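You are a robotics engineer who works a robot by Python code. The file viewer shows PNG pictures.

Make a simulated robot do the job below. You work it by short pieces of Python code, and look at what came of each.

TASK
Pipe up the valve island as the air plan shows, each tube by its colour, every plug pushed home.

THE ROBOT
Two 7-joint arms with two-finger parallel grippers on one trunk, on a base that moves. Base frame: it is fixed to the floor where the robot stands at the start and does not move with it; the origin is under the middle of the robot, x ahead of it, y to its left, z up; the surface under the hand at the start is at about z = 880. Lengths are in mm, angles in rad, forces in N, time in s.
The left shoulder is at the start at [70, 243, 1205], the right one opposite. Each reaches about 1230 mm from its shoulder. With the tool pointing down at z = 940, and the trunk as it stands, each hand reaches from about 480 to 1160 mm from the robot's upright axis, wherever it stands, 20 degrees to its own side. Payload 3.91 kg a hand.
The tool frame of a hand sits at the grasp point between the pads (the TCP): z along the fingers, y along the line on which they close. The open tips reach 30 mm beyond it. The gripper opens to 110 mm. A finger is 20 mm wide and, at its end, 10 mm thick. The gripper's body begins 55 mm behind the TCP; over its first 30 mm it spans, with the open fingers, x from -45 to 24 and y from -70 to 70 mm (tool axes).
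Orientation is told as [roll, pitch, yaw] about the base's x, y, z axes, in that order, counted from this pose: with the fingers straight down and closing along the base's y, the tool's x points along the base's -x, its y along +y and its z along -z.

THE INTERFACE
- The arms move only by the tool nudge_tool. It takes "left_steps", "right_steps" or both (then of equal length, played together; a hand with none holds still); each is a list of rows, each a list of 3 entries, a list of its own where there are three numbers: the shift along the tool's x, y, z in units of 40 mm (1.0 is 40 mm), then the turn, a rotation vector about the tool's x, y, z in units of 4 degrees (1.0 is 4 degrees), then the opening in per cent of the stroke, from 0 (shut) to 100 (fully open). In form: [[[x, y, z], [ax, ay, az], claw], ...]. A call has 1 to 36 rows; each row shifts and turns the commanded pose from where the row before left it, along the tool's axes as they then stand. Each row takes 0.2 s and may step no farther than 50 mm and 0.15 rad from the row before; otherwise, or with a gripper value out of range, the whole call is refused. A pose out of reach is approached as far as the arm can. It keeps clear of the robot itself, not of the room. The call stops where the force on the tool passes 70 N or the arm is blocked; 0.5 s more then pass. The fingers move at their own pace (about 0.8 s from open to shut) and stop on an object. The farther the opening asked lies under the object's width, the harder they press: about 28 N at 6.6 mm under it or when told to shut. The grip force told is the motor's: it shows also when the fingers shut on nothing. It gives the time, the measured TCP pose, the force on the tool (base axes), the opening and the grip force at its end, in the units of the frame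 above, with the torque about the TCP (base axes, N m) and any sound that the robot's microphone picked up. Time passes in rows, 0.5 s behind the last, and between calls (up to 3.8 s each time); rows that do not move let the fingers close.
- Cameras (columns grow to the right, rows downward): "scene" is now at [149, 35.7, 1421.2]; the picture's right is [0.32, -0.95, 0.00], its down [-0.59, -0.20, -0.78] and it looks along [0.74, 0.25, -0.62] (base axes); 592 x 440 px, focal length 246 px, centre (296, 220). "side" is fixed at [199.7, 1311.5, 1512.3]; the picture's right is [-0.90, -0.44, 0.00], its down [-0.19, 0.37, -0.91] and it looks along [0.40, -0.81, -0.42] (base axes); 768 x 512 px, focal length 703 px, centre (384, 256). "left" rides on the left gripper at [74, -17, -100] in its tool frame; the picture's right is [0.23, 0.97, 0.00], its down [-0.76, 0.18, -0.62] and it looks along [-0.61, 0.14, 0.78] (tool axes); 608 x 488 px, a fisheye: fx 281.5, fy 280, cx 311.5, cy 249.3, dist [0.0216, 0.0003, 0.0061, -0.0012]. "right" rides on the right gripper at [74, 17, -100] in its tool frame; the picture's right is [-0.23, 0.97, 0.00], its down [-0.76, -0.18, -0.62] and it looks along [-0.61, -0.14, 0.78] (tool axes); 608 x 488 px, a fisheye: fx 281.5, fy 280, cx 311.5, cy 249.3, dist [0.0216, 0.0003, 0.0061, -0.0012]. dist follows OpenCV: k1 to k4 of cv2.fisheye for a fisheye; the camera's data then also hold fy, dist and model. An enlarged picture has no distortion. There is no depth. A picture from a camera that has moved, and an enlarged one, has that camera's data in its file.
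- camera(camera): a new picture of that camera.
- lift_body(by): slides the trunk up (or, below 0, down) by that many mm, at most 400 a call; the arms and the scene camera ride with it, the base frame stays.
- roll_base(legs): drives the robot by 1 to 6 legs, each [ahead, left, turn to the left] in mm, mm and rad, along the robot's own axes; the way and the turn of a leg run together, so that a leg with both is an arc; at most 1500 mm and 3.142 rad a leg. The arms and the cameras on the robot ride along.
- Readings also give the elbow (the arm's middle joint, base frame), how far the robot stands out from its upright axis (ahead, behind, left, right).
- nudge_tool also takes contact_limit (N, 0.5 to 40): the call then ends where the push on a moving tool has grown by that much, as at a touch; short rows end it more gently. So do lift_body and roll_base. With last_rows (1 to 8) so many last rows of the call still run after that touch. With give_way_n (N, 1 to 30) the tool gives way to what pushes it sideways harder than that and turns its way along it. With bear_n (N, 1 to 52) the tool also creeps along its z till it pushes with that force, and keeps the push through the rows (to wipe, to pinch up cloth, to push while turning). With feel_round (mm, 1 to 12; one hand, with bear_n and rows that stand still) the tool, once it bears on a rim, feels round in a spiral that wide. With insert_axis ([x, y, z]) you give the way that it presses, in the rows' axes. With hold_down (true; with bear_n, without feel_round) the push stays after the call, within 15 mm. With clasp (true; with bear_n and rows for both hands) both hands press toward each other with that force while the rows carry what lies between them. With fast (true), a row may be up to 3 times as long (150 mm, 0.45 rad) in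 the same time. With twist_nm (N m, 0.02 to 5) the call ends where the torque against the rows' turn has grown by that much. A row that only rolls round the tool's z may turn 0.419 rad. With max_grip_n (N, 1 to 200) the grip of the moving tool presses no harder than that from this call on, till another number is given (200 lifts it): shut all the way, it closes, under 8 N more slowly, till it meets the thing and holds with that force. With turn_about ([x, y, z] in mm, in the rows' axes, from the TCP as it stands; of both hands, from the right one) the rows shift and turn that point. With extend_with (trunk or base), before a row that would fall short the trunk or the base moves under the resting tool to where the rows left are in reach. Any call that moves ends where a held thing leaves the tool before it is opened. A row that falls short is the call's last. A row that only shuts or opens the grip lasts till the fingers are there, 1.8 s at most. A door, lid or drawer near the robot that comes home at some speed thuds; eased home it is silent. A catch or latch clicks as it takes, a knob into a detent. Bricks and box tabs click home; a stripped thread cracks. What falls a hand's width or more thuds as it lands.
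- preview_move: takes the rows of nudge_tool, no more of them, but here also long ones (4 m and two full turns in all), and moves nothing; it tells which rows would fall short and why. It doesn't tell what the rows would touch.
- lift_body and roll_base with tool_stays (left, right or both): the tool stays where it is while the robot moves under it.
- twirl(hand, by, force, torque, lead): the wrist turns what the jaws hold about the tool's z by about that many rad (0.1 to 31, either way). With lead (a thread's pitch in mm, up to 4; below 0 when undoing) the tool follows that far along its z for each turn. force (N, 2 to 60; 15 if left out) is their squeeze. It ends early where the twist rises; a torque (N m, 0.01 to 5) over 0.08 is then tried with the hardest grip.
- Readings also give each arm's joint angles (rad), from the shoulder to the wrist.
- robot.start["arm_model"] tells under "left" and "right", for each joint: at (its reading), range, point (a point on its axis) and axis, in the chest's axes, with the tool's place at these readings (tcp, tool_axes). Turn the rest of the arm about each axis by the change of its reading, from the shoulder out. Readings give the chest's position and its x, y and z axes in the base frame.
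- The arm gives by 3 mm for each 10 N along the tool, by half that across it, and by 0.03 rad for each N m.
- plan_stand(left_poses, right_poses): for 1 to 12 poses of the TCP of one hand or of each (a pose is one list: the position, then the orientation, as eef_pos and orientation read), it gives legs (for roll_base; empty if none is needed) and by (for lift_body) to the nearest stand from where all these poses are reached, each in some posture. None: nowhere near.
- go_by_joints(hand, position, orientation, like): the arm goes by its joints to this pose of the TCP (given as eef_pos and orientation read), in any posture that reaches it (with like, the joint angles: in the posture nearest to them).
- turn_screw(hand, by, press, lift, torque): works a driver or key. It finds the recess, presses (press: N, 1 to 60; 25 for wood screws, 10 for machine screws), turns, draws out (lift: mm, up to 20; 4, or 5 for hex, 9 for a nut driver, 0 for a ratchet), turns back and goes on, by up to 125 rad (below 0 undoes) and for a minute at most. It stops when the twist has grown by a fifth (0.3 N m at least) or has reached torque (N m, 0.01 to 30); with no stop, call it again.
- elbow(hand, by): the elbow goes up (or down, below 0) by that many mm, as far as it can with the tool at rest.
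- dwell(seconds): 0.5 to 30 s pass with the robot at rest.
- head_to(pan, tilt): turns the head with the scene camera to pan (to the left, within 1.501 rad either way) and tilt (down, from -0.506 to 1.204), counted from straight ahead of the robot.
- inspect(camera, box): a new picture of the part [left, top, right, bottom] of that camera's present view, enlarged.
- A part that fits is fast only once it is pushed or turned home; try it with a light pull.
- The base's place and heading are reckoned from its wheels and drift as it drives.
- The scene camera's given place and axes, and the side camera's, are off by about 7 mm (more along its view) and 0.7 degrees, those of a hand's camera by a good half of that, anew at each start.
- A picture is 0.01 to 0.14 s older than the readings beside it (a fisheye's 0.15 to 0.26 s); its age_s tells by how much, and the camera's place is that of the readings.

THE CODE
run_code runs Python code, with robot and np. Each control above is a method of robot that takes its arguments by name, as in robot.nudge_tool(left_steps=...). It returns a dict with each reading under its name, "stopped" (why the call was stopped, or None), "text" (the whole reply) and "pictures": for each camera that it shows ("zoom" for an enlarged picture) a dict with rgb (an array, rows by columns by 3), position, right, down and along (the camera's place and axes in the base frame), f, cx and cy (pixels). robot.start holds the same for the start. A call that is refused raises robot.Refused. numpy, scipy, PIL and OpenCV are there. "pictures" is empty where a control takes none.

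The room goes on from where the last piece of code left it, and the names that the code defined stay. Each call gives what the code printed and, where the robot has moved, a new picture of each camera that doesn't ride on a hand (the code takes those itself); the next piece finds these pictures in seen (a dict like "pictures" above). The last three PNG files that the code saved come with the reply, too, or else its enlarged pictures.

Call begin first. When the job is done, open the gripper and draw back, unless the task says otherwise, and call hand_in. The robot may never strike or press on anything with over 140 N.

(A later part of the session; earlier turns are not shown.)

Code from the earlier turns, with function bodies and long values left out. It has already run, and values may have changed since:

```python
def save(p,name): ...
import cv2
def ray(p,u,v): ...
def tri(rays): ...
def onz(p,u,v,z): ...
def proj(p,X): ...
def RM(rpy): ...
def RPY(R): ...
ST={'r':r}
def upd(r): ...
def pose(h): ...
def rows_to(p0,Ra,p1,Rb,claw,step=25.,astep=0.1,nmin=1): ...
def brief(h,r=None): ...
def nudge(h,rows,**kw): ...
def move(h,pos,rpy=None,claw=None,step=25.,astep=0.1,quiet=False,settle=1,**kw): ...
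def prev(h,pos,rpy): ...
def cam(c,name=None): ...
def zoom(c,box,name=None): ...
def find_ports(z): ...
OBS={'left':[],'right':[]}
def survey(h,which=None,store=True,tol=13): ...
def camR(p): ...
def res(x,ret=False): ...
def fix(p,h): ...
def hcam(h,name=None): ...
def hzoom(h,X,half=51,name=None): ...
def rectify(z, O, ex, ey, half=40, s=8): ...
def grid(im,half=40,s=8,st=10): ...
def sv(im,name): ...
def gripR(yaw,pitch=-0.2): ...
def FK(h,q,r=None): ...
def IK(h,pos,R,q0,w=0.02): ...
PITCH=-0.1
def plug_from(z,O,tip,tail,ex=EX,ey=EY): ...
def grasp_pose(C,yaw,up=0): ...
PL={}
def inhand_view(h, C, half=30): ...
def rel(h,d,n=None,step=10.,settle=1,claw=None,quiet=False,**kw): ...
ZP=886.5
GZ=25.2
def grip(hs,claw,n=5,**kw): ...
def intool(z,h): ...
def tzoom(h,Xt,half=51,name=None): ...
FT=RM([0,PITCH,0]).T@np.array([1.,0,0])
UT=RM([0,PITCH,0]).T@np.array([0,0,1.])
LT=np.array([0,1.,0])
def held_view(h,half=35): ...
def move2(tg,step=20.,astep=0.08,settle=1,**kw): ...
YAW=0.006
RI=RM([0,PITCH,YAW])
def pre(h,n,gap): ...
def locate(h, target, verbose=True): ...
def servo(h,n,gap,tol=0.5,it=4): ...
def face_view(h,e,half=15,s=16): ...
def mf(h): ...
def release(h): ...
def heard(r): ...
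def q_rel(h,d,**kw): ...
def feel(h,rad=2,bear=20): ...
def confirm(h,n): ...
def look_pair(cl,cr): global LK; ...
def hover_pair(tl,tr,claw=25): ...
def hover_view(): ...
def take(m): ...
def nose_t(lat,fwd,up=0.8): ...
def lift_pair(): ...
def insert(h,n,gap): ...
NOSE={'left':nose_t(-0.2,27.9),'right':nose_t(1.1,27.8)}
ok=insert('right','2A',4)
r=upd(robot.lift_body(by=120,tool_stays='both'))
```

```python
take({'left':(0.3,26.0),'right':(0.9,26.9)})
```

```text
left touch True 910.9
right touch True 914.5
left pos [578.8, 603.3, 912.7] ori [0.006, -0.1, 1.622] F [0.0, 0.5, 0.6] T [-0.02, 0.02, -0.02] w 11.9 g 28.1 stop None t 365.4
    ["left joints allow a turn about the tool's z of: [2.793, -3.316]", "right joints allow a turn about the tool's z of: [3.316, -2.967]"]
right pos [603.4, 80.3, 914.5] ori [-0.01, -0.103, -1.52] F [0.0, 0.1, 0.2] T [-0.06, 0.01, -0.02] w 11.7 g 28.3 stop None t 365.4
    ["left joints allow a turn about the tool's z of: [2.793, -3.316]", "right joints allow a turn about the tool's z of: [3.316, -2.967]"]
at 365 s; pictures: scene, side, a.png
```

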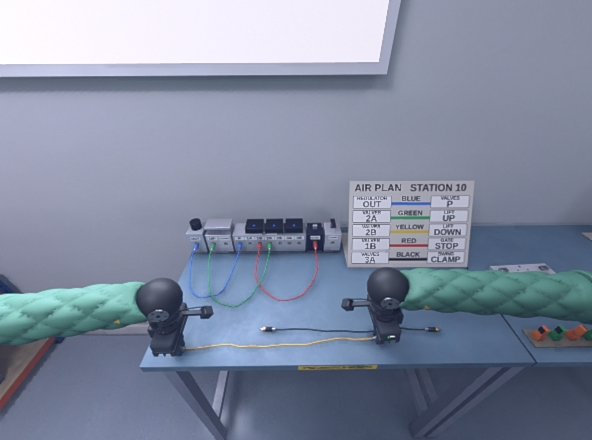

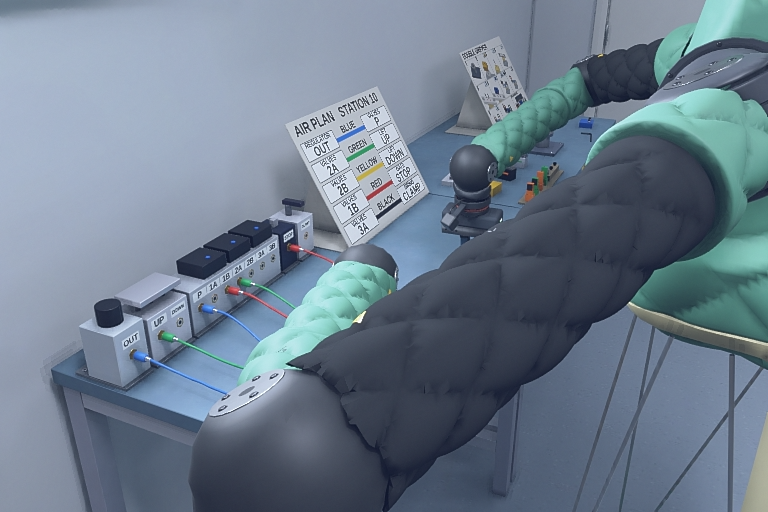

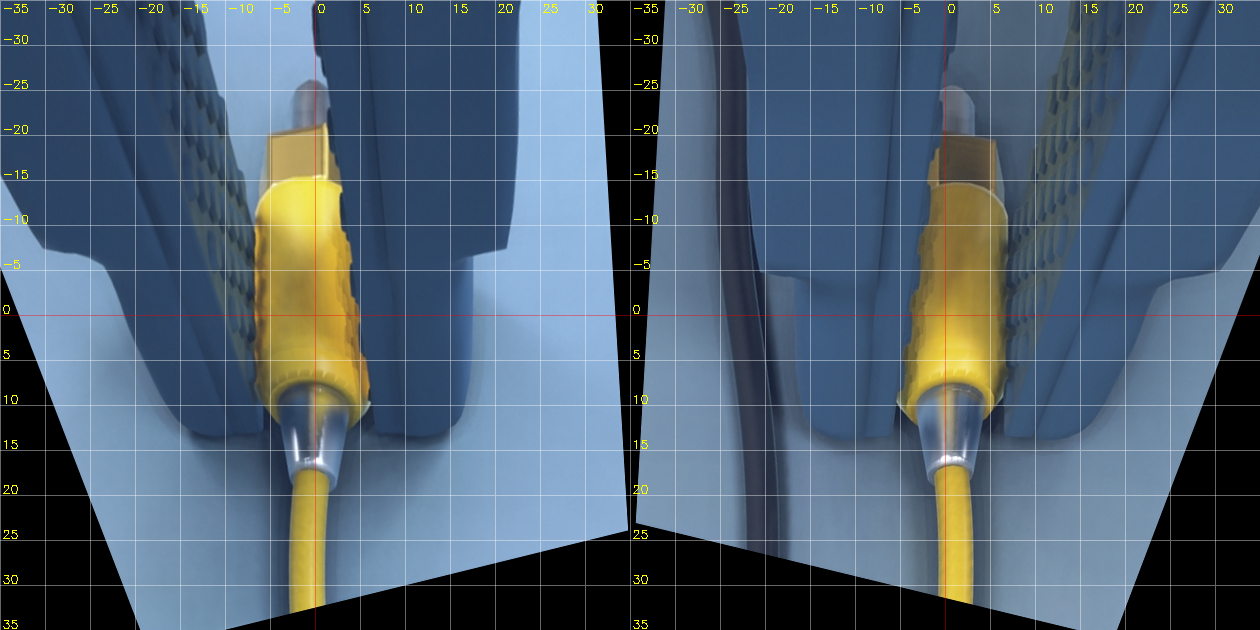

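```python
grip(['right'],15.5,n=4)
r=q_rel('right',[0,0,-7],step=0.6,contact_limit=3);print(bool(r['stopped']),pose('right')[0])
q_rel('right',[0,0,0.7],settle=1)
grip(['right'],0)
sv(np.hstack([held_view(h) for h in PL]),'a.png')
```

```text
right pos [603.5, 79.8, 914.4] ori [-0.01, -0.103, -1.52] F [0.5, 0.1, 0.1] T [0.04, -0.01, 0.02] w 16.6 g 0.0 stop None t 366.6
    ["right joints allow a turn about the tool's z of: [3.316, -2.967]"]
True [605.4  80.8 911.7]
right pos [603.4, 79.5, 912.1] ori [-0.011, -0.103, -1.519] F [0.5, -0.5, 0.0] T [0.02, -0.01, 0.02] w 11.8 g 27.6 stop None t 370.9
    ["right joints allow a turn about the tool's z of: [3.491, -2.967]"]
at 371 s; pictures: scene, side, a.png
```

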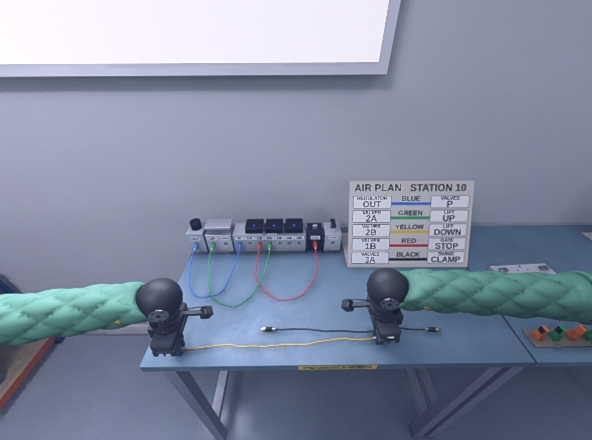

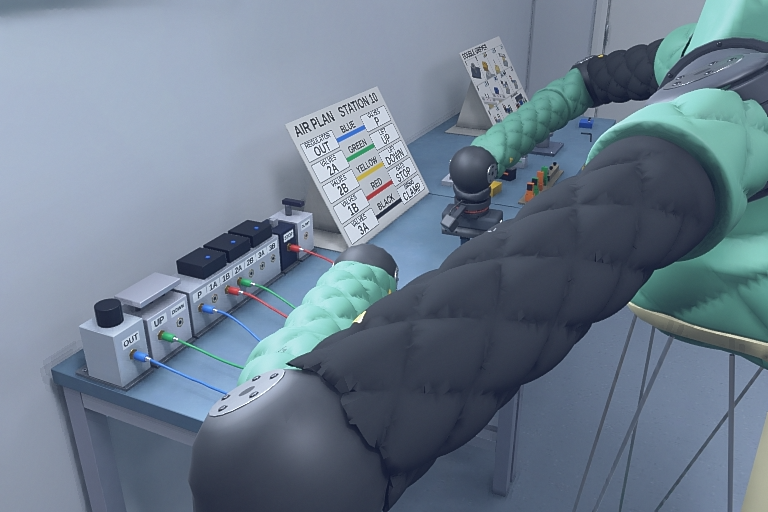

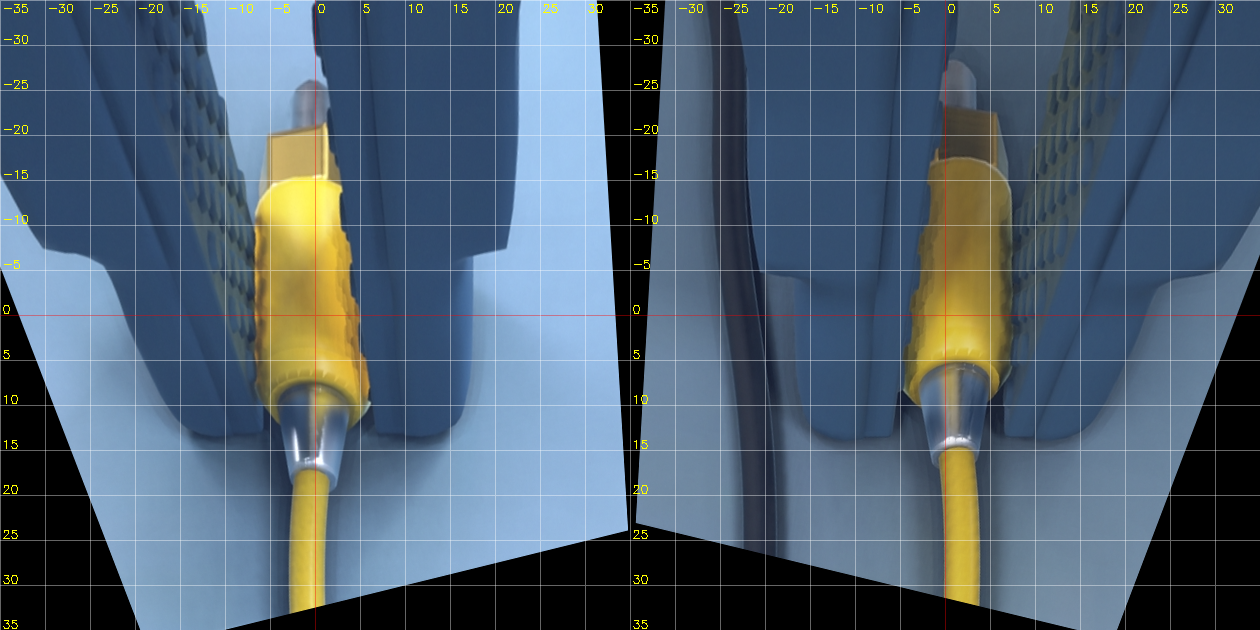

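```python
lift_pair()
move2({'left':([660,585,1090],[0,PITCH,1.0]),'right':([660,140,1090],[0,PITCH,-1.0])})
move2({'left':([780,565,1110],RI),'right':([780,310,1110],RI)})
r=upd(robot.lift_body(by=-80,tool_stays='both'));brief('left');brief('right')
sv(np.hstack([held_view(h) for h in PL]),'b.png')
```

```text
left pos [577.0, 593.8, 967.6] ori [0.006, -0.1, 1.622] F [-0.4, -0.4, -0.5] T [0.0, -0.03, -0.05] w 11.8 g 27.9 stop None t 372.5
    ["left joints allow a turn about the tool's z of: [2.793, -3.316]", "right joints allow a turn about the tool's z of: [3.316, -2.793]"]
right pos [603.1, 88.6, 965.6] ori [-0.011, -0.103, -1.519] F [-0.1, -0.5, -0.4] T [-0.02, 0.01, 0.0] w 11.8 g 27.6 stop None t 372.5
    ["left joints allow a turn about the tool's z of: [2.793, -3.316]", "right joints allow a turn about the tool's z of: [3.316, -2.793]"]
left pos [661.2, 586.9, 1088.5] ori [-0.001, -0.105, 0.996] F [-1.1, -1.0, -0.6] T [0.01, 0.01, 0.02] w 11.9 g 28.3 stop None t 375.4
    ["left joints allow a turn about the tool's z of: [2.094, -3.84]", "right joints allow a turn about the tool's z of: [3.665, -2.269]"]
right pos [656.9, 139.7, 1090.4] ori [0.003, -0.104, -1.0] F [0.1, 0.1, -0.2] T [0.01, -0.03, 0.0] w 11.8 g 27.9 stop None t 375.4
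    ["left joints allow a turn about the tool's z of: [2.094, -3.84]", "right joints allow a turn about the tool's z of: [3.665, -2.269]"]
left pos [779.0, 561.5, 1112.4] ori [-0.006, -0.096, 0.01] F [0.0, 0.1, -0.7] T [0.05, -0.01, 0.02] w 11.9 g 28.1 stop None t 378.7
    ["left joints allow a turn about the tool's z of: [0.873, -5.061]", "right joints allow a turn about the tool's z of: [4.712, -1.222]"]
right pos [780.3, 311.4, 1112.1] ori [0.002, -0.098, 0.009] F [-0.2, 0.3, -0.1] T [0.02, 0.0, 0.0] w 11.8 g 27.8 stop None t 378.7
    ["left joints allow a turn about the tool's z of: [0.873, -5.061]", "right joints allow a turn about the tool's z of: [4.712, -1.222]"]
left pos [779.7, 564.4, 1110.4] ori [-0.006, -0.096, 0.012] F [0.8, 0.0, 0.6] T [0.02, 0.0, -0.03] w 11.9 g 28.5 stop None t 380.7
right pos [780.8, 311.8, 1112.1] ori [0.0, -0.097, 0.01] F [0.2, 0.4, -0.2] T [0.0, 0.01, 0.02] w 11.8 g 28.5 stop None t 380.7
at 381 s; pictures: scene, side, b.png
```

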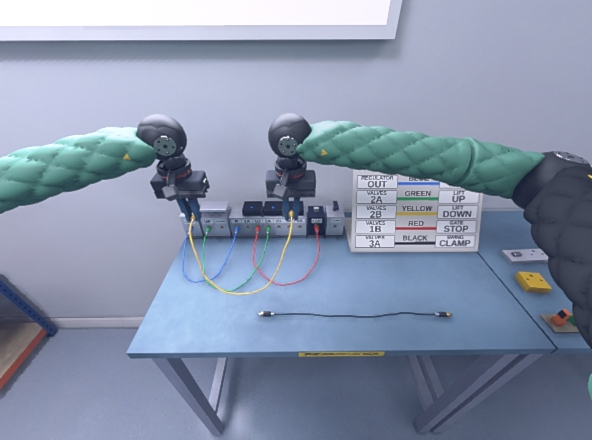

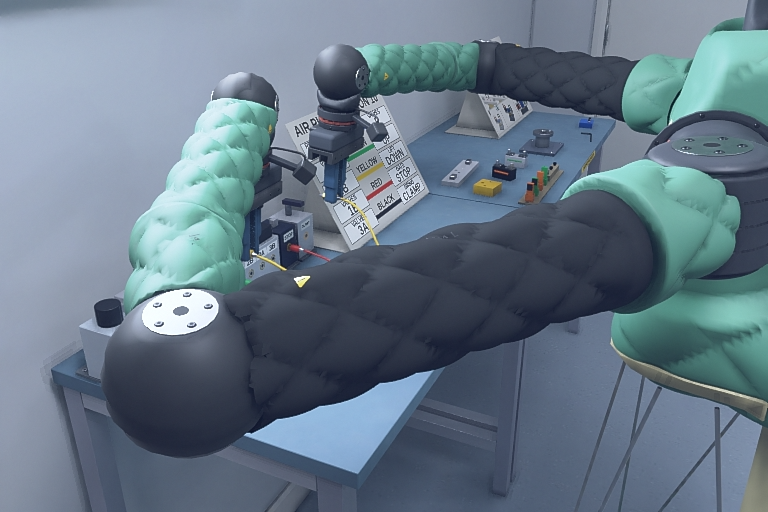

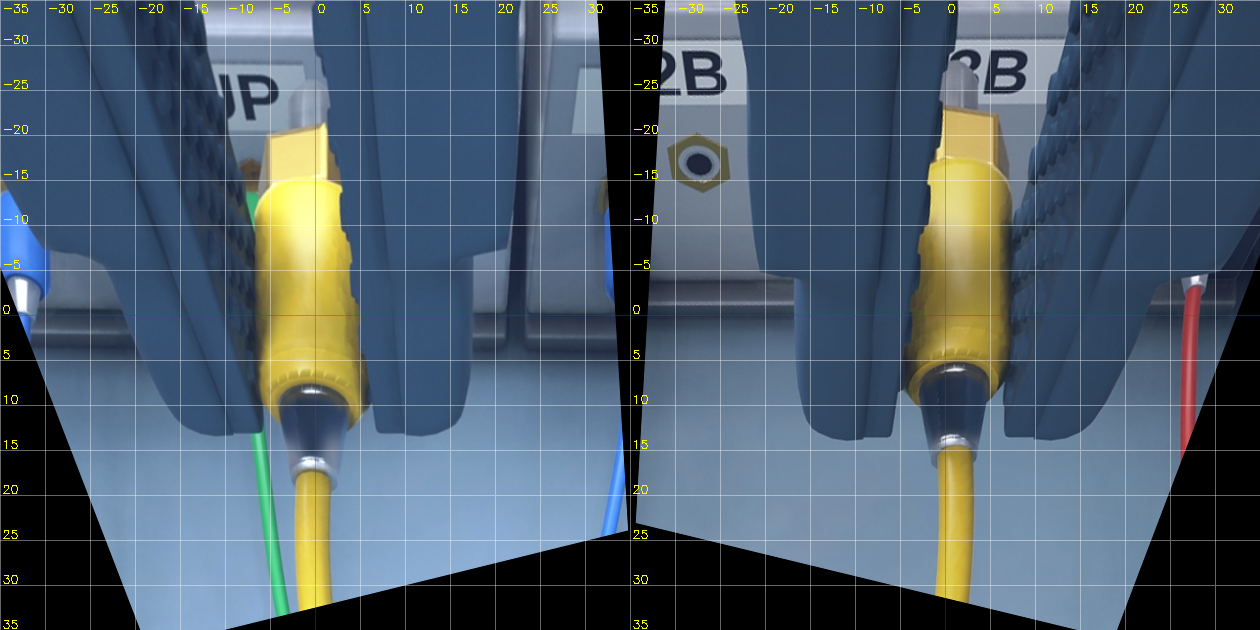

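```python
NOSE={'left':nose_t(-0.2,26.7,-0.1),'right':nose_t(1.0,28.4)}
move2({'left':([880,557,1005],RI),'right':([855,322,1015],RI)},step=15)
move2({'left':pre('left','DOWN',15),'right':([865,325,990],RI)},step=8)
mf('left')
e=servo('left','DOWN',4,tol=0.7,it=3)
e=locate('left','DOWN')
sv(face_view('left',e),'a.png');cam('left','b.png');
```

```text
left pos [880.6, 559.4, 1005.6] ori [0.001, -0.103, 0.011] F [-0.7, 0.0, -0.1] T [-0.05, 0.03, -0.01] w 11.9 g 27.2 stop None t 383.5
    ["left joints allow a turn about the tool's z of: [0.698, -5.236]", "right joints allow a turn about the tool's z of: [4.887, -1.222]"]
right pos [853.3, 323.2, 1012.5] ori [0.001, -0.105, 0.008] F [0.3, -0.1, -1.2] T [-0.03, 0.02, 0.01] w 11.8 g 27.8 stop None t 383.5
    ["left joints allow a turn about the tool's z of: [0.698, -5.236]", "right joints allow a turn about the tool's z of: [4.887, -1.222]"]
left pos [894.8, 553.3, 952.5] ori [0.0, -0.099, 0.002] F [-0.7, 0.5, 0.1] T [-0.03, -0.01, -0.01] w 11.9 g 28.3 stop None t 386.0
    ["left joints allow a turn about the tool's z of: [0.698, -5.411]", "right joints allow a turn about the tool's z of: [5.061, -1.047]"]
right pos [864.9, 322.6, 990.9] ori [-0.003, -0.104, 0.0] F [0.0, 0.5, -0.6] T [-0.01, -0.01, 0.01] w 11.8 g 28.0 stop None t 386.0
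    ["left joints allow a turn about the tool's z of: [0.698, -5.411]", "right joints allow a turn about the tool's z of: [5.061, -1.047]"]
left DOWN seen ['1A', '2B'] dp [ 0.171 -0.546  0.093] ori [ 0.001 -0.099  0.001] port-nose [13.952  3.788  0.832] res 0.18
left DOWN seen ['1A'] dp [-0.178 -0.792  0.273] ori [-0.    -0.099  0.002] port-nose [ 4.475 -0.494  0.451] res 0.03
left DOWN seen ['1A'] dp [-0.176 -0.793  0.276] ori [-0.    -0.099  0.002] port-nose [ 4.473 -0.493  0.449] res 0.03
at 388 s; pictures: scene, side, a.png, b.png
```

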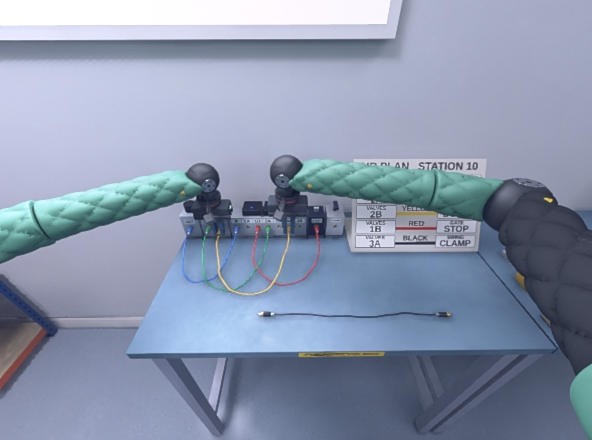

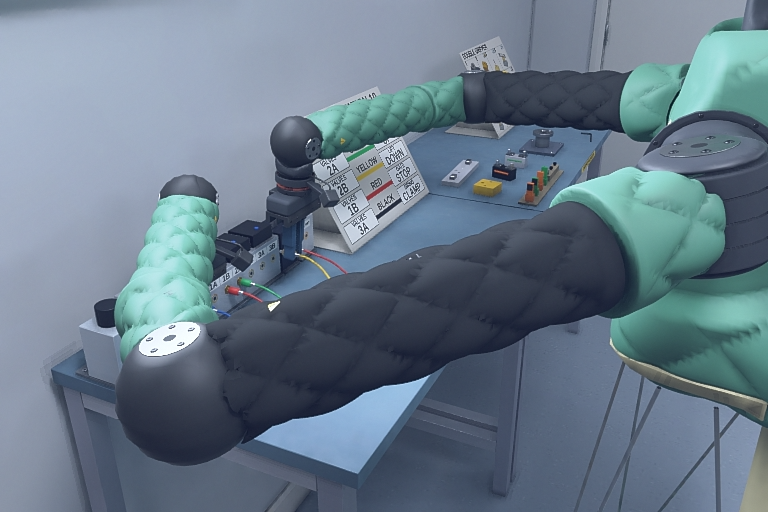

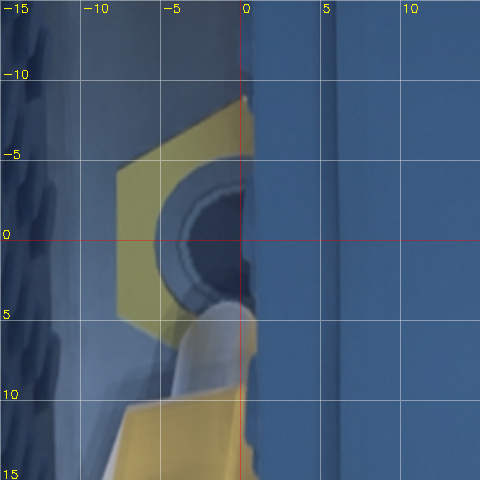

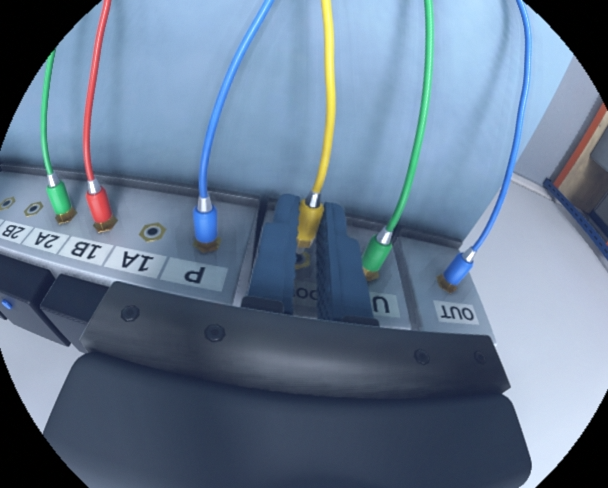

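```python
ok=insert('left','DOWN',4.5);print(ok);brief('left')
tzoom('left',NOSE['left'],51,'a.png');
```

```text
fed: stop True F [0.42 0.77 2.08] port-nose [-4.808  0.043  0.468] []
push: stop False F [-8.41  1.89  1.59] port-nose [-8.654 -0.059  0.211] ['heard: snap']
push: F [-17.85  -0.47   1.85] port-nose [-9.057 -0.678 -0.514]
pull: F [ 2.89 -0.03 -2.87] port-nose [-9.187 -0.653 -0.708] []
rest F [ 0.37 -0.42 -2.95]
True
left pos [917.6, 557.3, 953.9] ori [0.0, -0.097, 0.001] F [-1.1, -0.6, -4.0] T [0.03, 0.04, 0.02] w 11.9 g 27.9 stop None t 403.5
at 404 s; pictures: scene, side, a.png
```

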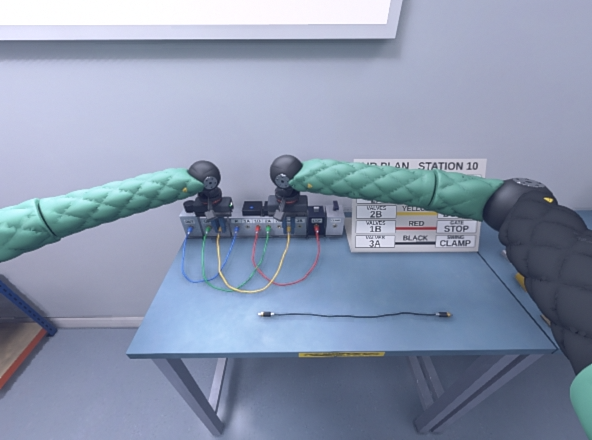

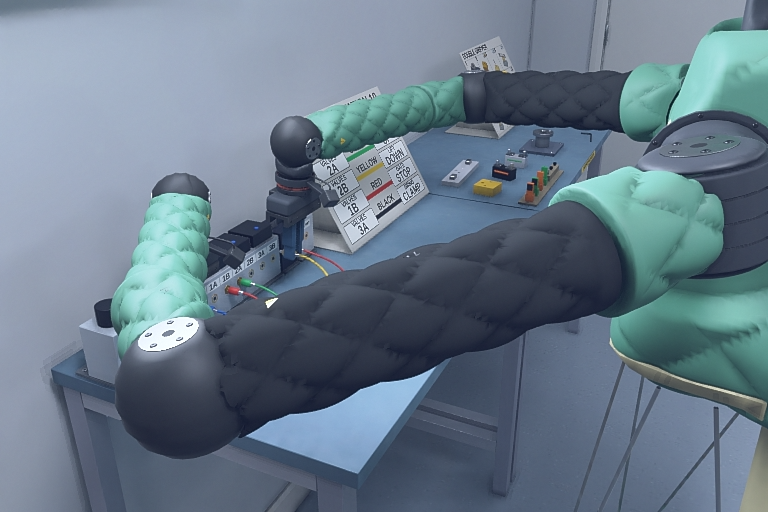

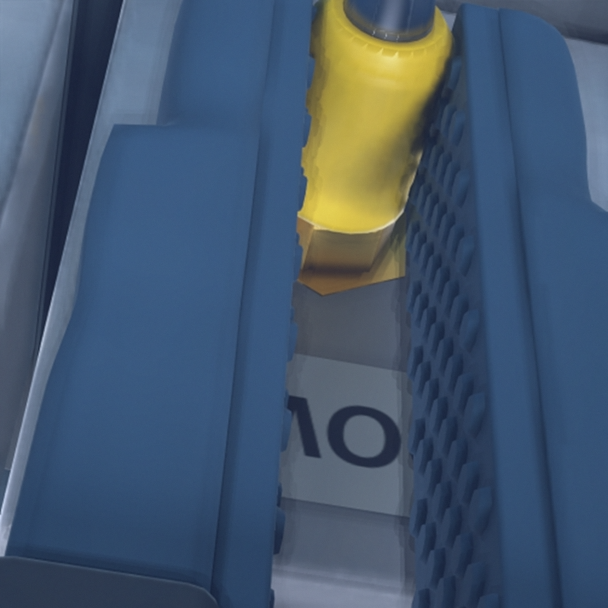

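```python
release('left')
move('left',[800,680,1060],[0,PITCH,0],claw=32)
P_,R_=pre('right','2B',15)
move('right',P_+[0,0,25],R_,step=10)
move('right',P_,R_,step=6);mf('right')
e=servo('right','2B',4,tol=0.7,it=3)
e=locate('right','2B')
sv(face_view('right',e),'a.png');cam('right','b.png');
```

```text
left pos [918.6, 557.8, 954.1] ori [0.0, -0.097, 0.001] F [-0.2, 0.5, 0.0] T [0.02, 0.02, -0.01] w 22.7 g 0.2 stop None t 405.1
    ["left joints allow a turn about the tool's z of: [0.698, -5.411]"]
left pos [879.1, 557.2, 1043.4] ori [0.0, -0.097, 0.001] F [0.2, 0.1, 1.3] T [0.02, 0.03, 0.01] w 22.7 g 0.0 stop None t 408.5
    ["left joints allow a turn about the tool's z of: [0.698, -5.236]"]
left pos [799.8, 679.4, 1062.0] ori [-0.001, -0.095, 0.001] F [0.0, 0.4, 0.2] T [0.02, -0.03, 0.02] w 35.6 g 0.1 stop None t 410.5
    ["left joints allow a turn about the tool's z of: [0.698, -5.236]"]
right pos [893.2, 359.4, 976.9] ori [0.006, -0.102, 0.007] F [0.8, 0.8, -0.9] T [0.0, 0.03, 0.01] w 11.8 g 28.5 stop None t 412.0
    ["right joints allow a turn about the tool's z of: [5.061, -1.047]"]
right pos [893.2, 359.6, 953.9] ori [-0.005, -0.099, 0.008] F [-0.1, 0.0, -0.4] T [0.0, 0.01, 0.02] w 11.8 g 28.2 stop None t 413.5
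    ["right joints allow a turn about the tool's z of: [5.061, -1.047]"]
right 2B seen ['3B', '1A', 'CLAMP'] dp [ 0.444  0.098 -0.127] ori [-0.004 -0.099  0.008] port-nose [14.816  0.129 -1.04 ] res 0.19
right 2B seen ['3B', '1A', 'CLAMP'] dp [ 0.914  1.184 -0.294] ori [-0.004 -0.099  0.008] port-nose [3.751 1.006 0.826] res 0.24
right 2B seen ['3B', '1A', 'CLAMP'] dp [0.172 2.005 1.416] ori [-0.004 -0.101  0.008] port-nose [ 4.335 -0.028 -0.147] res 0.27
right 2B seen ['3B', '1A', 'CLAMP'] dp [0.17  2.001 1.419] ori [-0.004 -0.101  0.008] port-nose [ 4.337 -0.025 -0.149] res 0.25
at 416 s; pictures: scene, side, a.png, b.png
```

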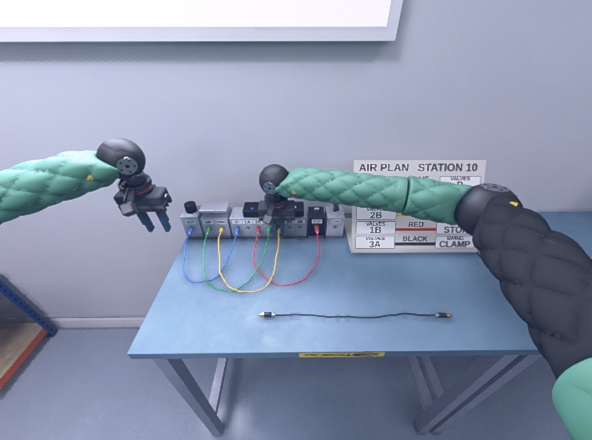

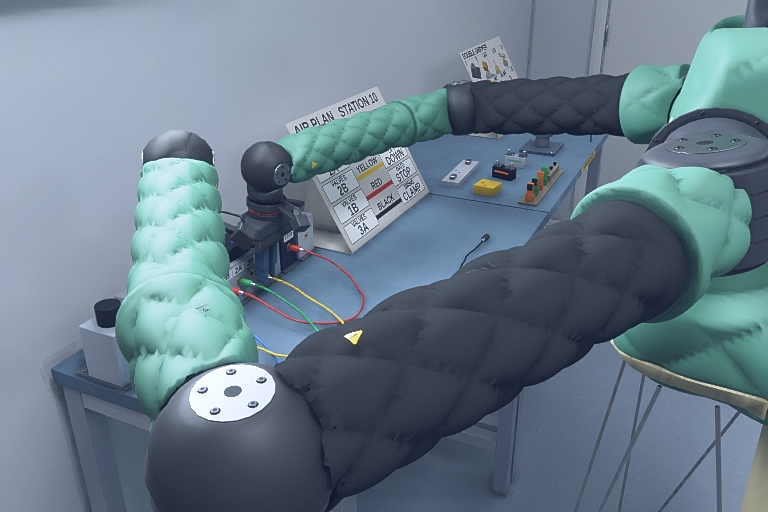

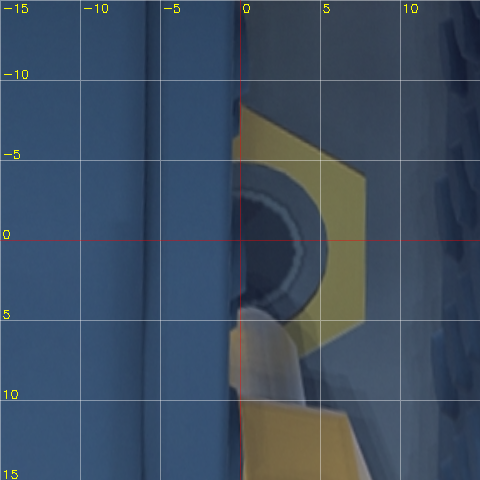

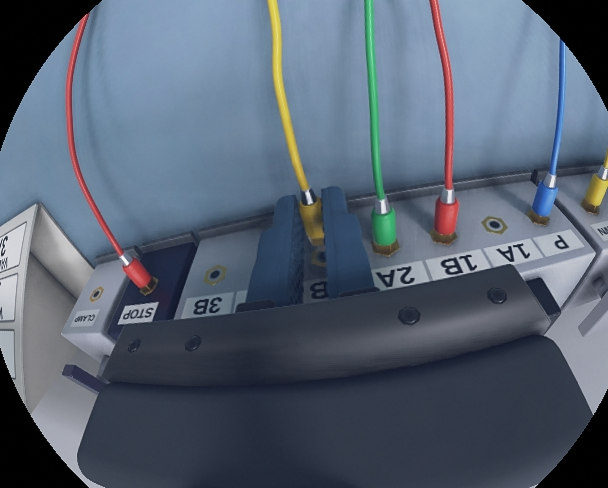

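```python
ok=insert('right','2B',4.3);print(ok);brief('right')
tzoom('right',NOSE['right'],51,'b.png')
if ok:
    release('right')
    move('right',[760,130,1060],[0,PITCH,-0.6],claw=32,step=30)
    r=upd(robot.lift_body(by=80,tool_stays='both'))
    look_pair((628,375),(626,-76))
```

```text
fed: stop True F [ 0.78 -0.87  1.42] port-nose [-4.29  -0.039 -0.688] []
push: stop False F [-9.14 -5.93  3.01] port-nose [-8.213 -0.121 -0.617] ['heard: snap']
push: F [-14.44  -6.35   0.82] port-nose [-9.243 -0.11  -0.602]
pull: F [ 3.22  0.89 -1.53] port-nose [-9.22  -0.049 -0.687] []
rest F [ 0.27 -2.65 -1.21]
True
right pos [917.1, 359.2, 952.9] ori [-0.005, -0.099, 0.005] F [-0.9, -2.9, -1.7] T [-0.08, 0.02, -0.04] w 11.8 g 28.3 stop None t 430.6
right pos [917.3, 359.3, 953.3] ori [-0.005, -0.097, 0.005] F [0.4, -0.2, 0.1] T [-0.01, -0.03, 0.0] w 22.8 g 0.0 stop None t 431.8
    ["right joints allow a turn about the tool's z of: [5.236, -1.047]"]
right pos [878.2, 361.0, 1044.2] ori [-0.005, -0.099, 0.005] F [0.1, -0.2, 0.1] T [0.0, -0.03, -0.02] w 22.8 g 0.1 stop None t 435.4
    ["right joints allow a turn about the tool's z of: [4.887, -1.047]"]
right pos [758.4, 129.8, 1058.7] ori [0.0, -0.096, -0.596] F [0.3, -0.2, -0.9] T [0.02, -0.02, 0.01] w 35.9 g 0.0 stop None t 438.0
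    ["right joints allow a turn about the tool's z of: [4.189, -1.745]"]
left pos [629.1, 375.6, 1038.8] ori [0.0, -0.104, 1.574] F [0.9, -1.3, -0.7] T [0.0, 0.03, -0.02] w 35.6 g 0.0 stop None t 444.6
    ["left joints allow a turn about the tool's z of: [2.967, -2.967]", "right joints allow a turn about the tool's z of: [3.491, -2.443]"]
right pos [623.4, -73.6, 1038.8] ori [0.003, -0.099, -1.57] F [0.5, 0.4, 0.2] T [0.0, 0.01, 0.03] w 35.9 g 0.1 stop None t 444.6
    ["left joints allow a turn about the tool's z of: [2.967, -2.967]", "right joints allow a turn about the tool's z of: [3.491, -2.443]"]
left pos [626.6, 375.3, 964.5] ori [0.004, -0.097, 1.564] F [0.1, -0.1, 0.4] T [0.0, -0.03, 0.02] w 35.6 g 0.0 stop None t 446.1
    ["left joints allow a turn about the tool's z of: [3.142, -3.142]", "right joints allow a turn about the tool's z of: [3.491, -2.443]"]
right pos [623.7, -80.7, 966.6] ori [0.003, -0.099, -1.57] F [-0.1, 0.5, -0.2] T [0.01, 0.01, 0.02] w 35.9 g 0.2 stop None t 446.1
    ["left joints allow a turn about the tool's z of: [3.142, -3.142]", "right joints allow a turn about the tool's z of: [3.491, -2.443]"]
at 446 s; pictures: scene, side, b.png, a.png
```

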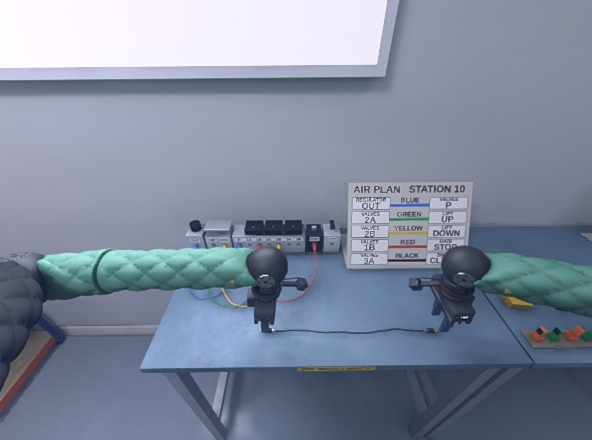

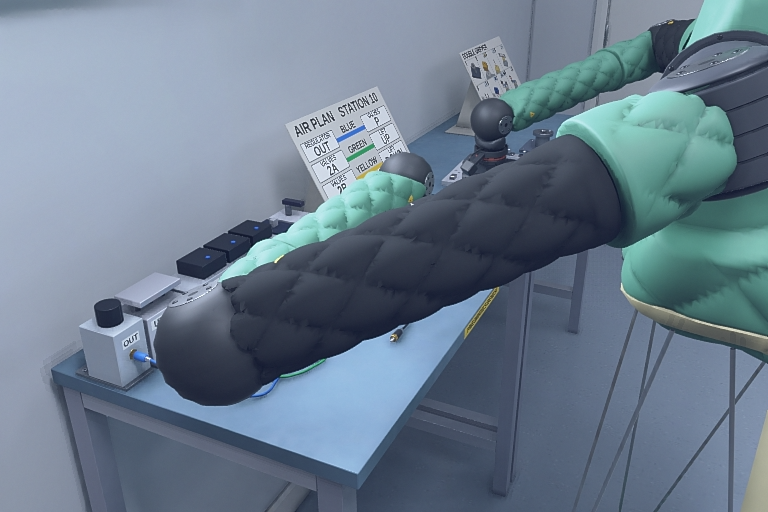

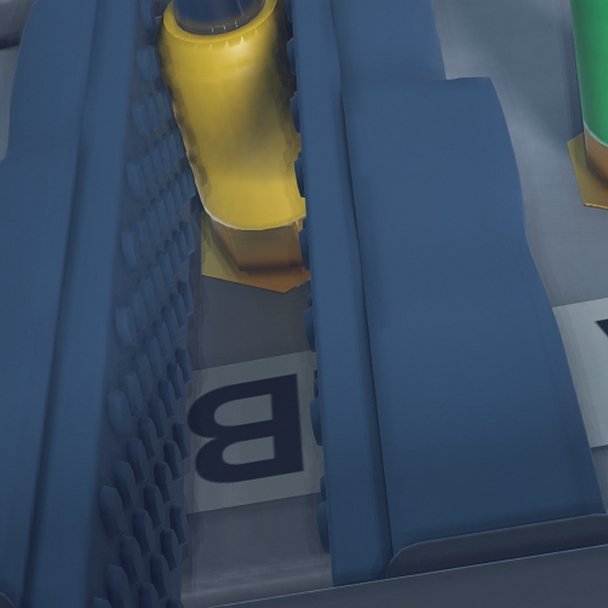

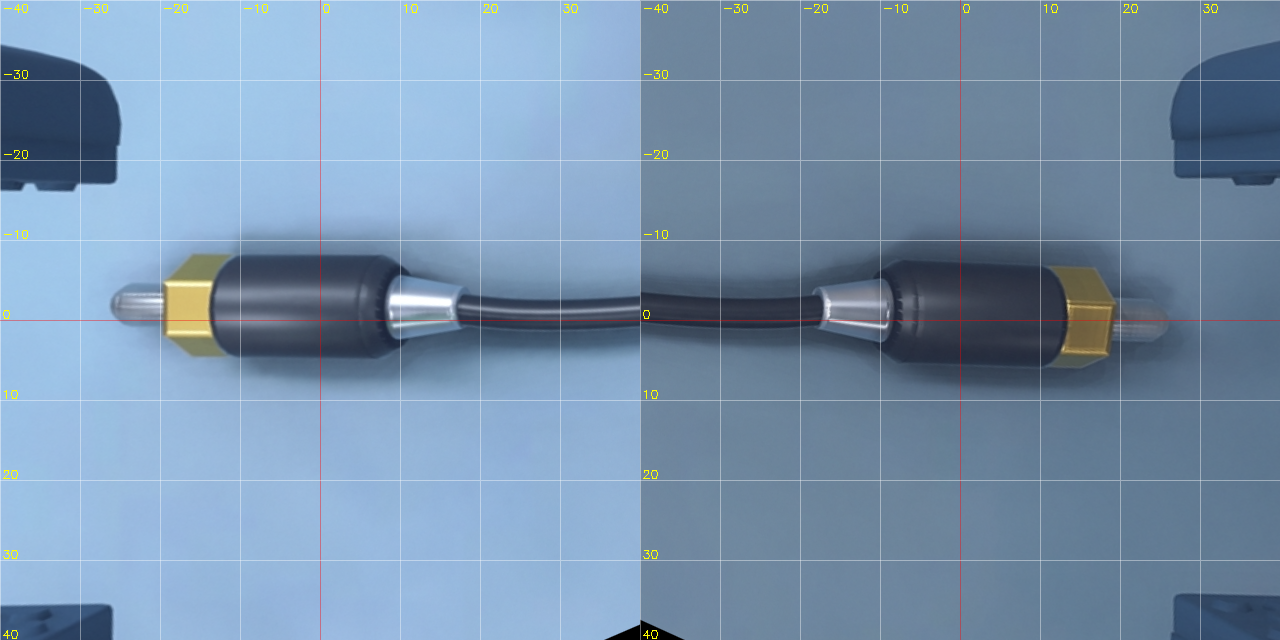

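```python
hover_pair([(-26.2,-2.0),(17.8,-1.5)],[(26.2,0.1),(-17.8,-1.6)])
```

```text
{'left': (array([629.708, 375.5  , 886.5  ]), 1.5594331795306058, np.float64(44.0028408173836)), 'right': (array([626.893, -76.503, 886.5  ]), -1.6094134825819655, np.float64(44.032828662260606))}
left pos [629.2, 372.9, 948.6] ori [-0.003, -0.099, 1.564] F [-0.5, 0.0, -0.7] T [0.01, 0.02, 0.05] w 27.6 g 0.0 stop None t 447.2
    ["left joints allow a turn about the tool's z of: [3.142, -3.142]", "right joints allow a turn about the tool's z of: [3.491, -2.443]"]
right pos [628.1, -72.9, 947.4] ori [-0.006, -0.101, -1.618] F [-0.3, 0.4, -0.5] T [-0.01, 0.01, 0.04] w 27.7 g 0.0 stop None t 447.2
    ["left joints allow a turn about the tool's z of: [3.142, -3.142]", "right joints allow a turn about the tool's z of: [3.491, -2.443]"]
left pos [629.1, 370.7, 924.4] ori [-0.002, -0.098, 1.554] F [0.5, -0.5, -1.4] T [0.0, 0.0, 0.0] w 27.6 g 0.1 stop None t 448.7
    ["left joints allow a turn about the tool's z of: [3.142, -3.142]", "right joints allow a turn about the tool's z of: [3.491, -2.443]"]
right pos [627.9, -71.0, 923.1] ori [0.001, -0.1, -1.609] F [0.1, -0.2, -0.1] T [0.03, 0.02, 0.02] w 27.7 g 0.1 stop None t 448.7
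    ["left joints allow a turn about the tool's z of: [3.142, -3.142]", "right joints allow a turn about the tool's z of: [3.491, -2.443]"]
at 449 s; pictures: scene, side, a.png
```

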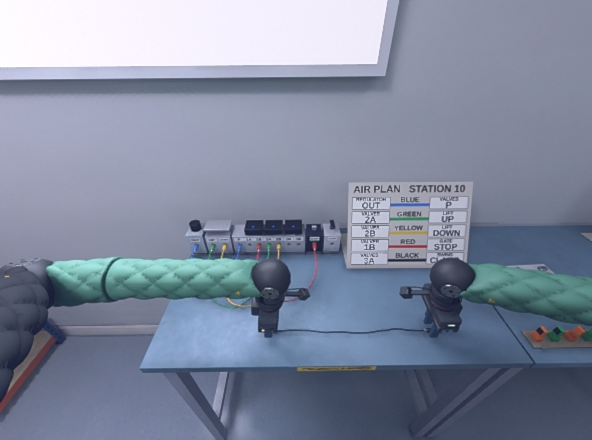

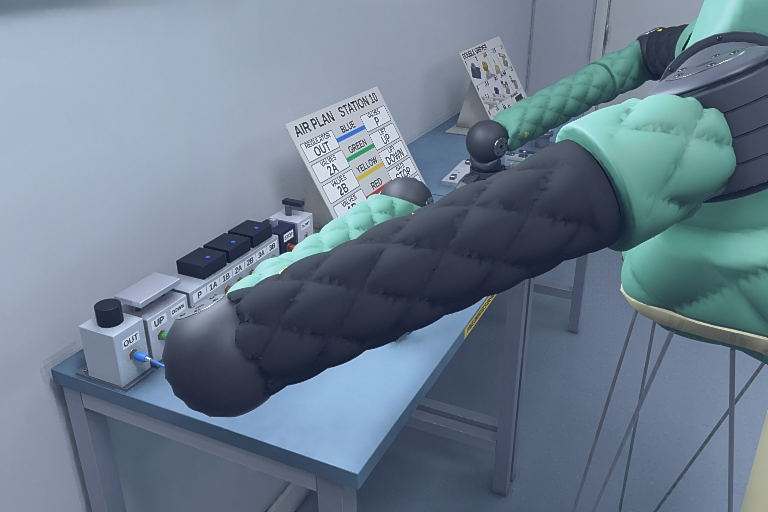

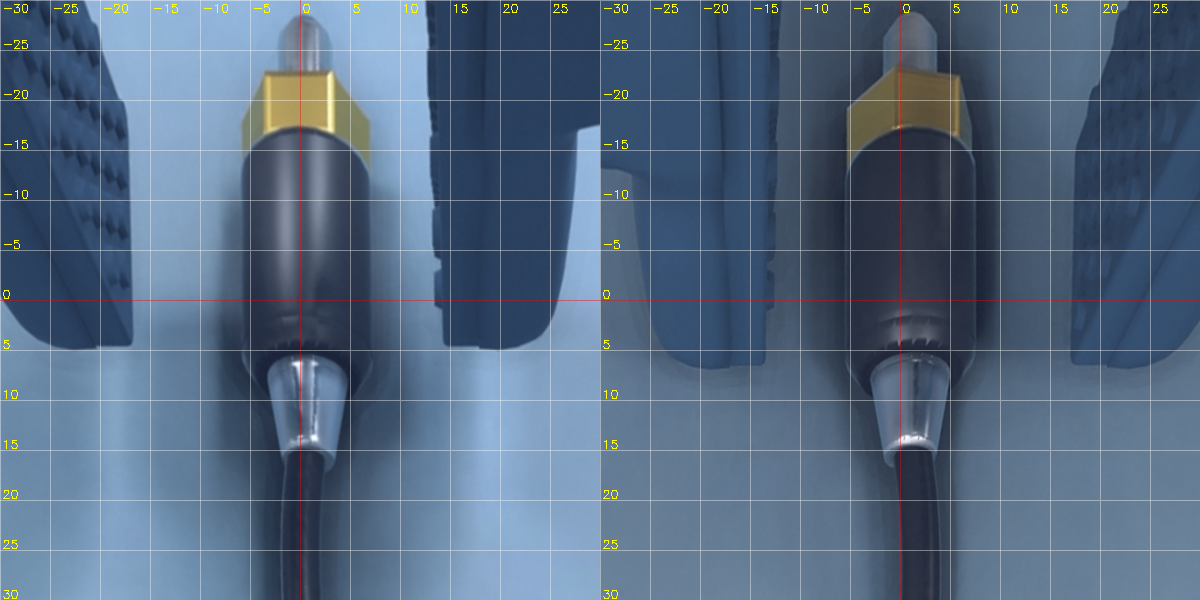

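```python
ims=[]
for k in (2,6):
    p=fix(OBS['right'][k]['cam'],'right');im=cv2.resize(p['rgb'][80:460,0:300],None,fx=2,fy=2,interpolation=cv2.INTER_CUBIC)
    for t in np.linspace(0,1,14):
        X=np.array([853,118,888])*(1-t)+np.array([1006,118,1146])*t
        u,v=proj(p,X);cv2.circle(im,(int(u*2),int((v-80)*2)),2,(255,0,0),-1)
    ims.append(im);print(p['position'])
sv(np.hstack(ims),'a.png')
zoom('scene',[290,170,390,280],'b.png');
zoom('scene',[390,255,490,345],'c.png');
```

```text
[ 746.762  261.6   1044.296]
[ 788.691  242.496 1067.52 ]
at 449 s; pictures: a.png, b.png, c.png
```

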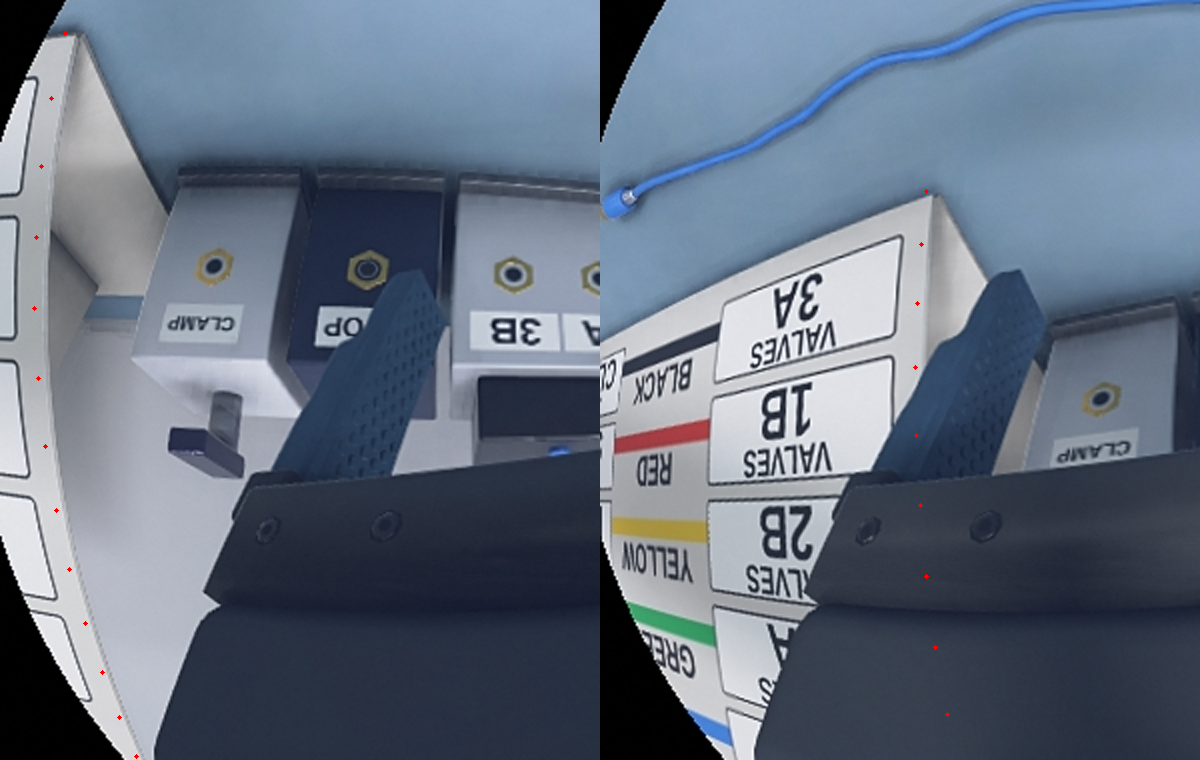

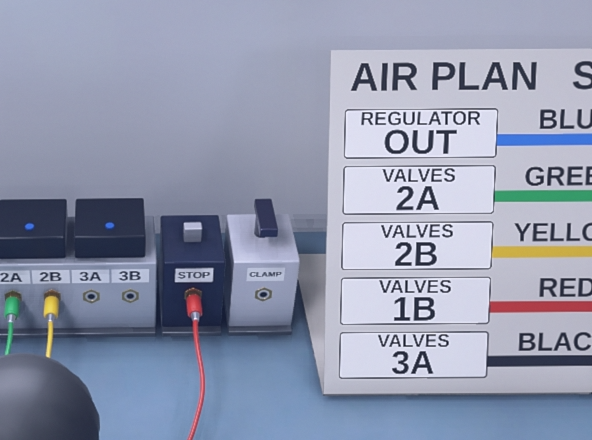

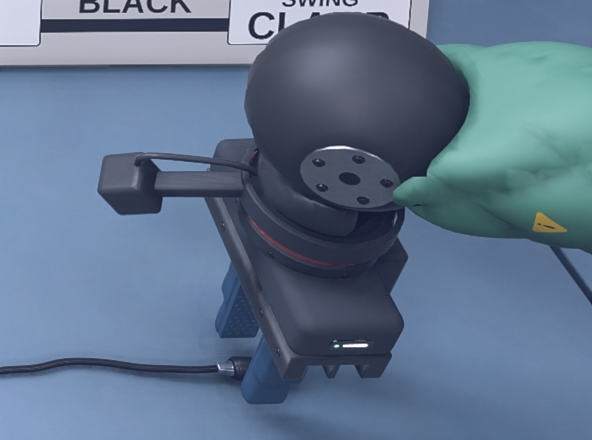

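```python
def ctx(p):
    global PITCH,FT,UT,GZ,RI
    PITCH=p;M=RM([0,p,0]);FT=M.T@np.array([1.,0,0]);UT=M.T@np.array([0,0,1.])
    GZ=25.2 if abs(p+0.1)<1e-6 else (30*np.cos(p)+10*np.sin(-p)+0.8-6.5)/np.cos(p)
    RI=RM([0,p,YAW])
PH={'left':-0.1,'right':-0.35}
ctx(PH['right']);print(GZ)
C,yaw,L=PL['right']
move('right',*grasp_pose(C-np.array([np.cos(yaw),np.sin(yaw),0])*1.5,yaw,13),astep=0.04,settle=3)
def hover_view():
    ims=[]
    for h in PL:
        ctx(PH[h]);p,R=pose(h);O=np.array([0,0,GZ]);O=O-UT*((p+R@O)[2]-ZP)
        z=tzoom(h,O,70);ims.append(grid(rectify(z,O,-LT,-FT,35,9),35,9,5))
    sv(np.hstack(ims),'a.png')
hover_view()
```

```text
27.582405903018323
right pos [628.5, -65.2, 925.4] ori [-0.004, -0.354, -1.609] F [0.4, 0.3, -0.1] T [0.0, -0.01, -0.02] w 27.7 g 0.0 stop None t 450.8
    ["right joints allow a turn about the tool's z of: [3.491, -2.618]"]
at 451 s; pictures: scene, side, a.png
```

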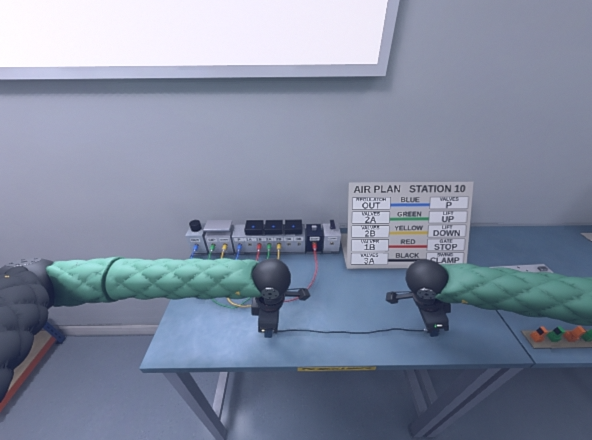

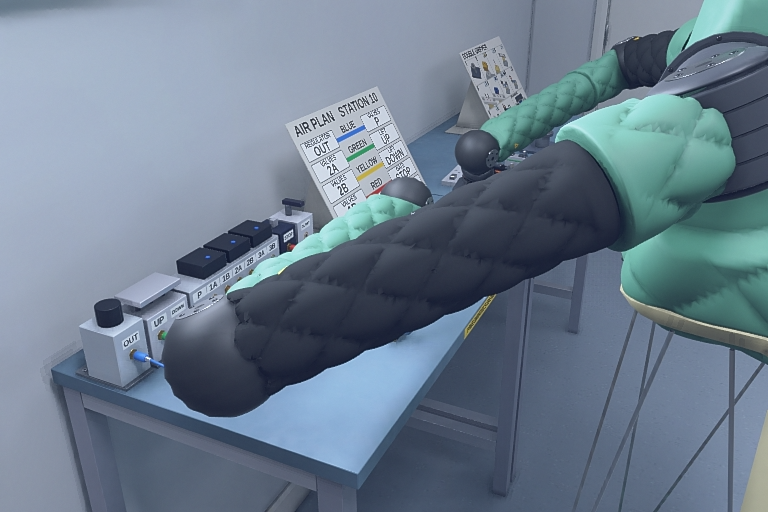

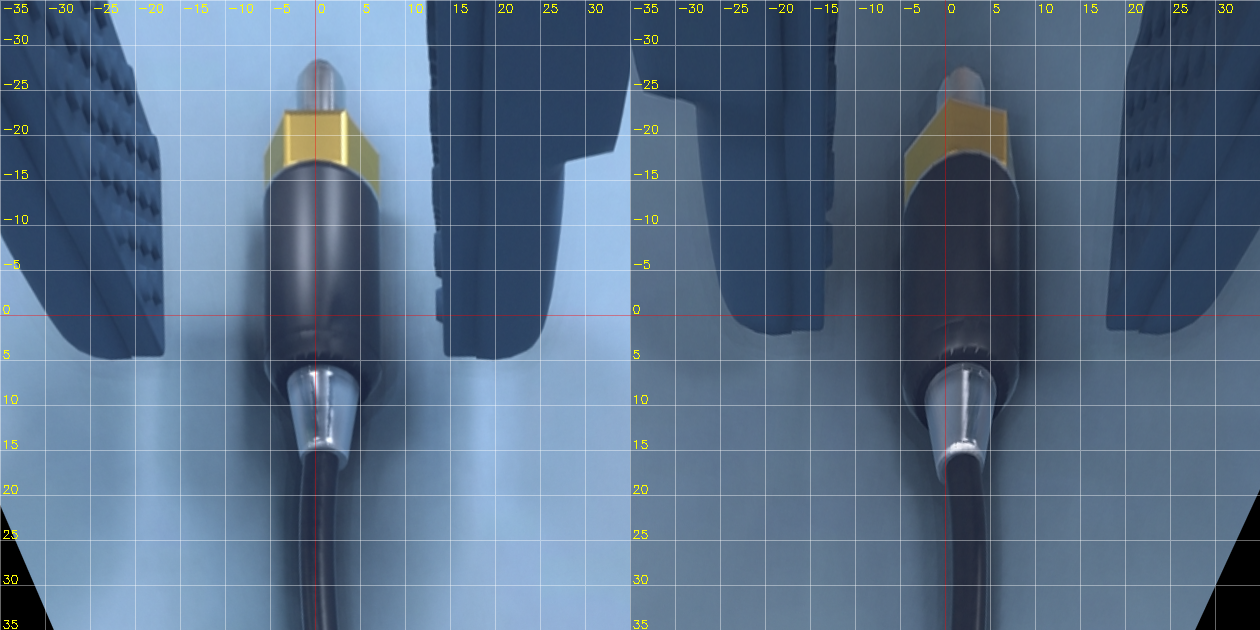

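```python
ctx(PH['right']);take({'right':(1.7,26.8)})
ctx(PH['left']);take({'left':(0.6,28.2)})
def both_held(name):
    ims=[]
    for h in PL: ctx(PH[h]);ims.append(held_view(h))
    sv(np.hstack(ims),name)
both_held('a.png')
```

```text
right touch True 910.8
right pos [628.0, -64.1, 911.4] ori [-0.004, -0.353, -1.606] F [-0.4, -0.6, 0.2] T [-0.02, -0.03, -0.02] w 11.4 g 27.6 stop None t 457.1
    ["right joints allow a turn about the tool's z of: [3.491, -2.618]"]
left touch True 911.4
left pos [631.4, 371.9, 912.8] ori [0.0, -0.1, 1.554] F [-0.1, 0.3, 0.5] T [-0.01, 0.02, -0.01] w 11.5 g 28.2 stop None t 464.1
    ["left joints allow a turn about the tool's z of: [3.142, -3.316]"]
at 464 s; pictures: scene, side, a.png
```

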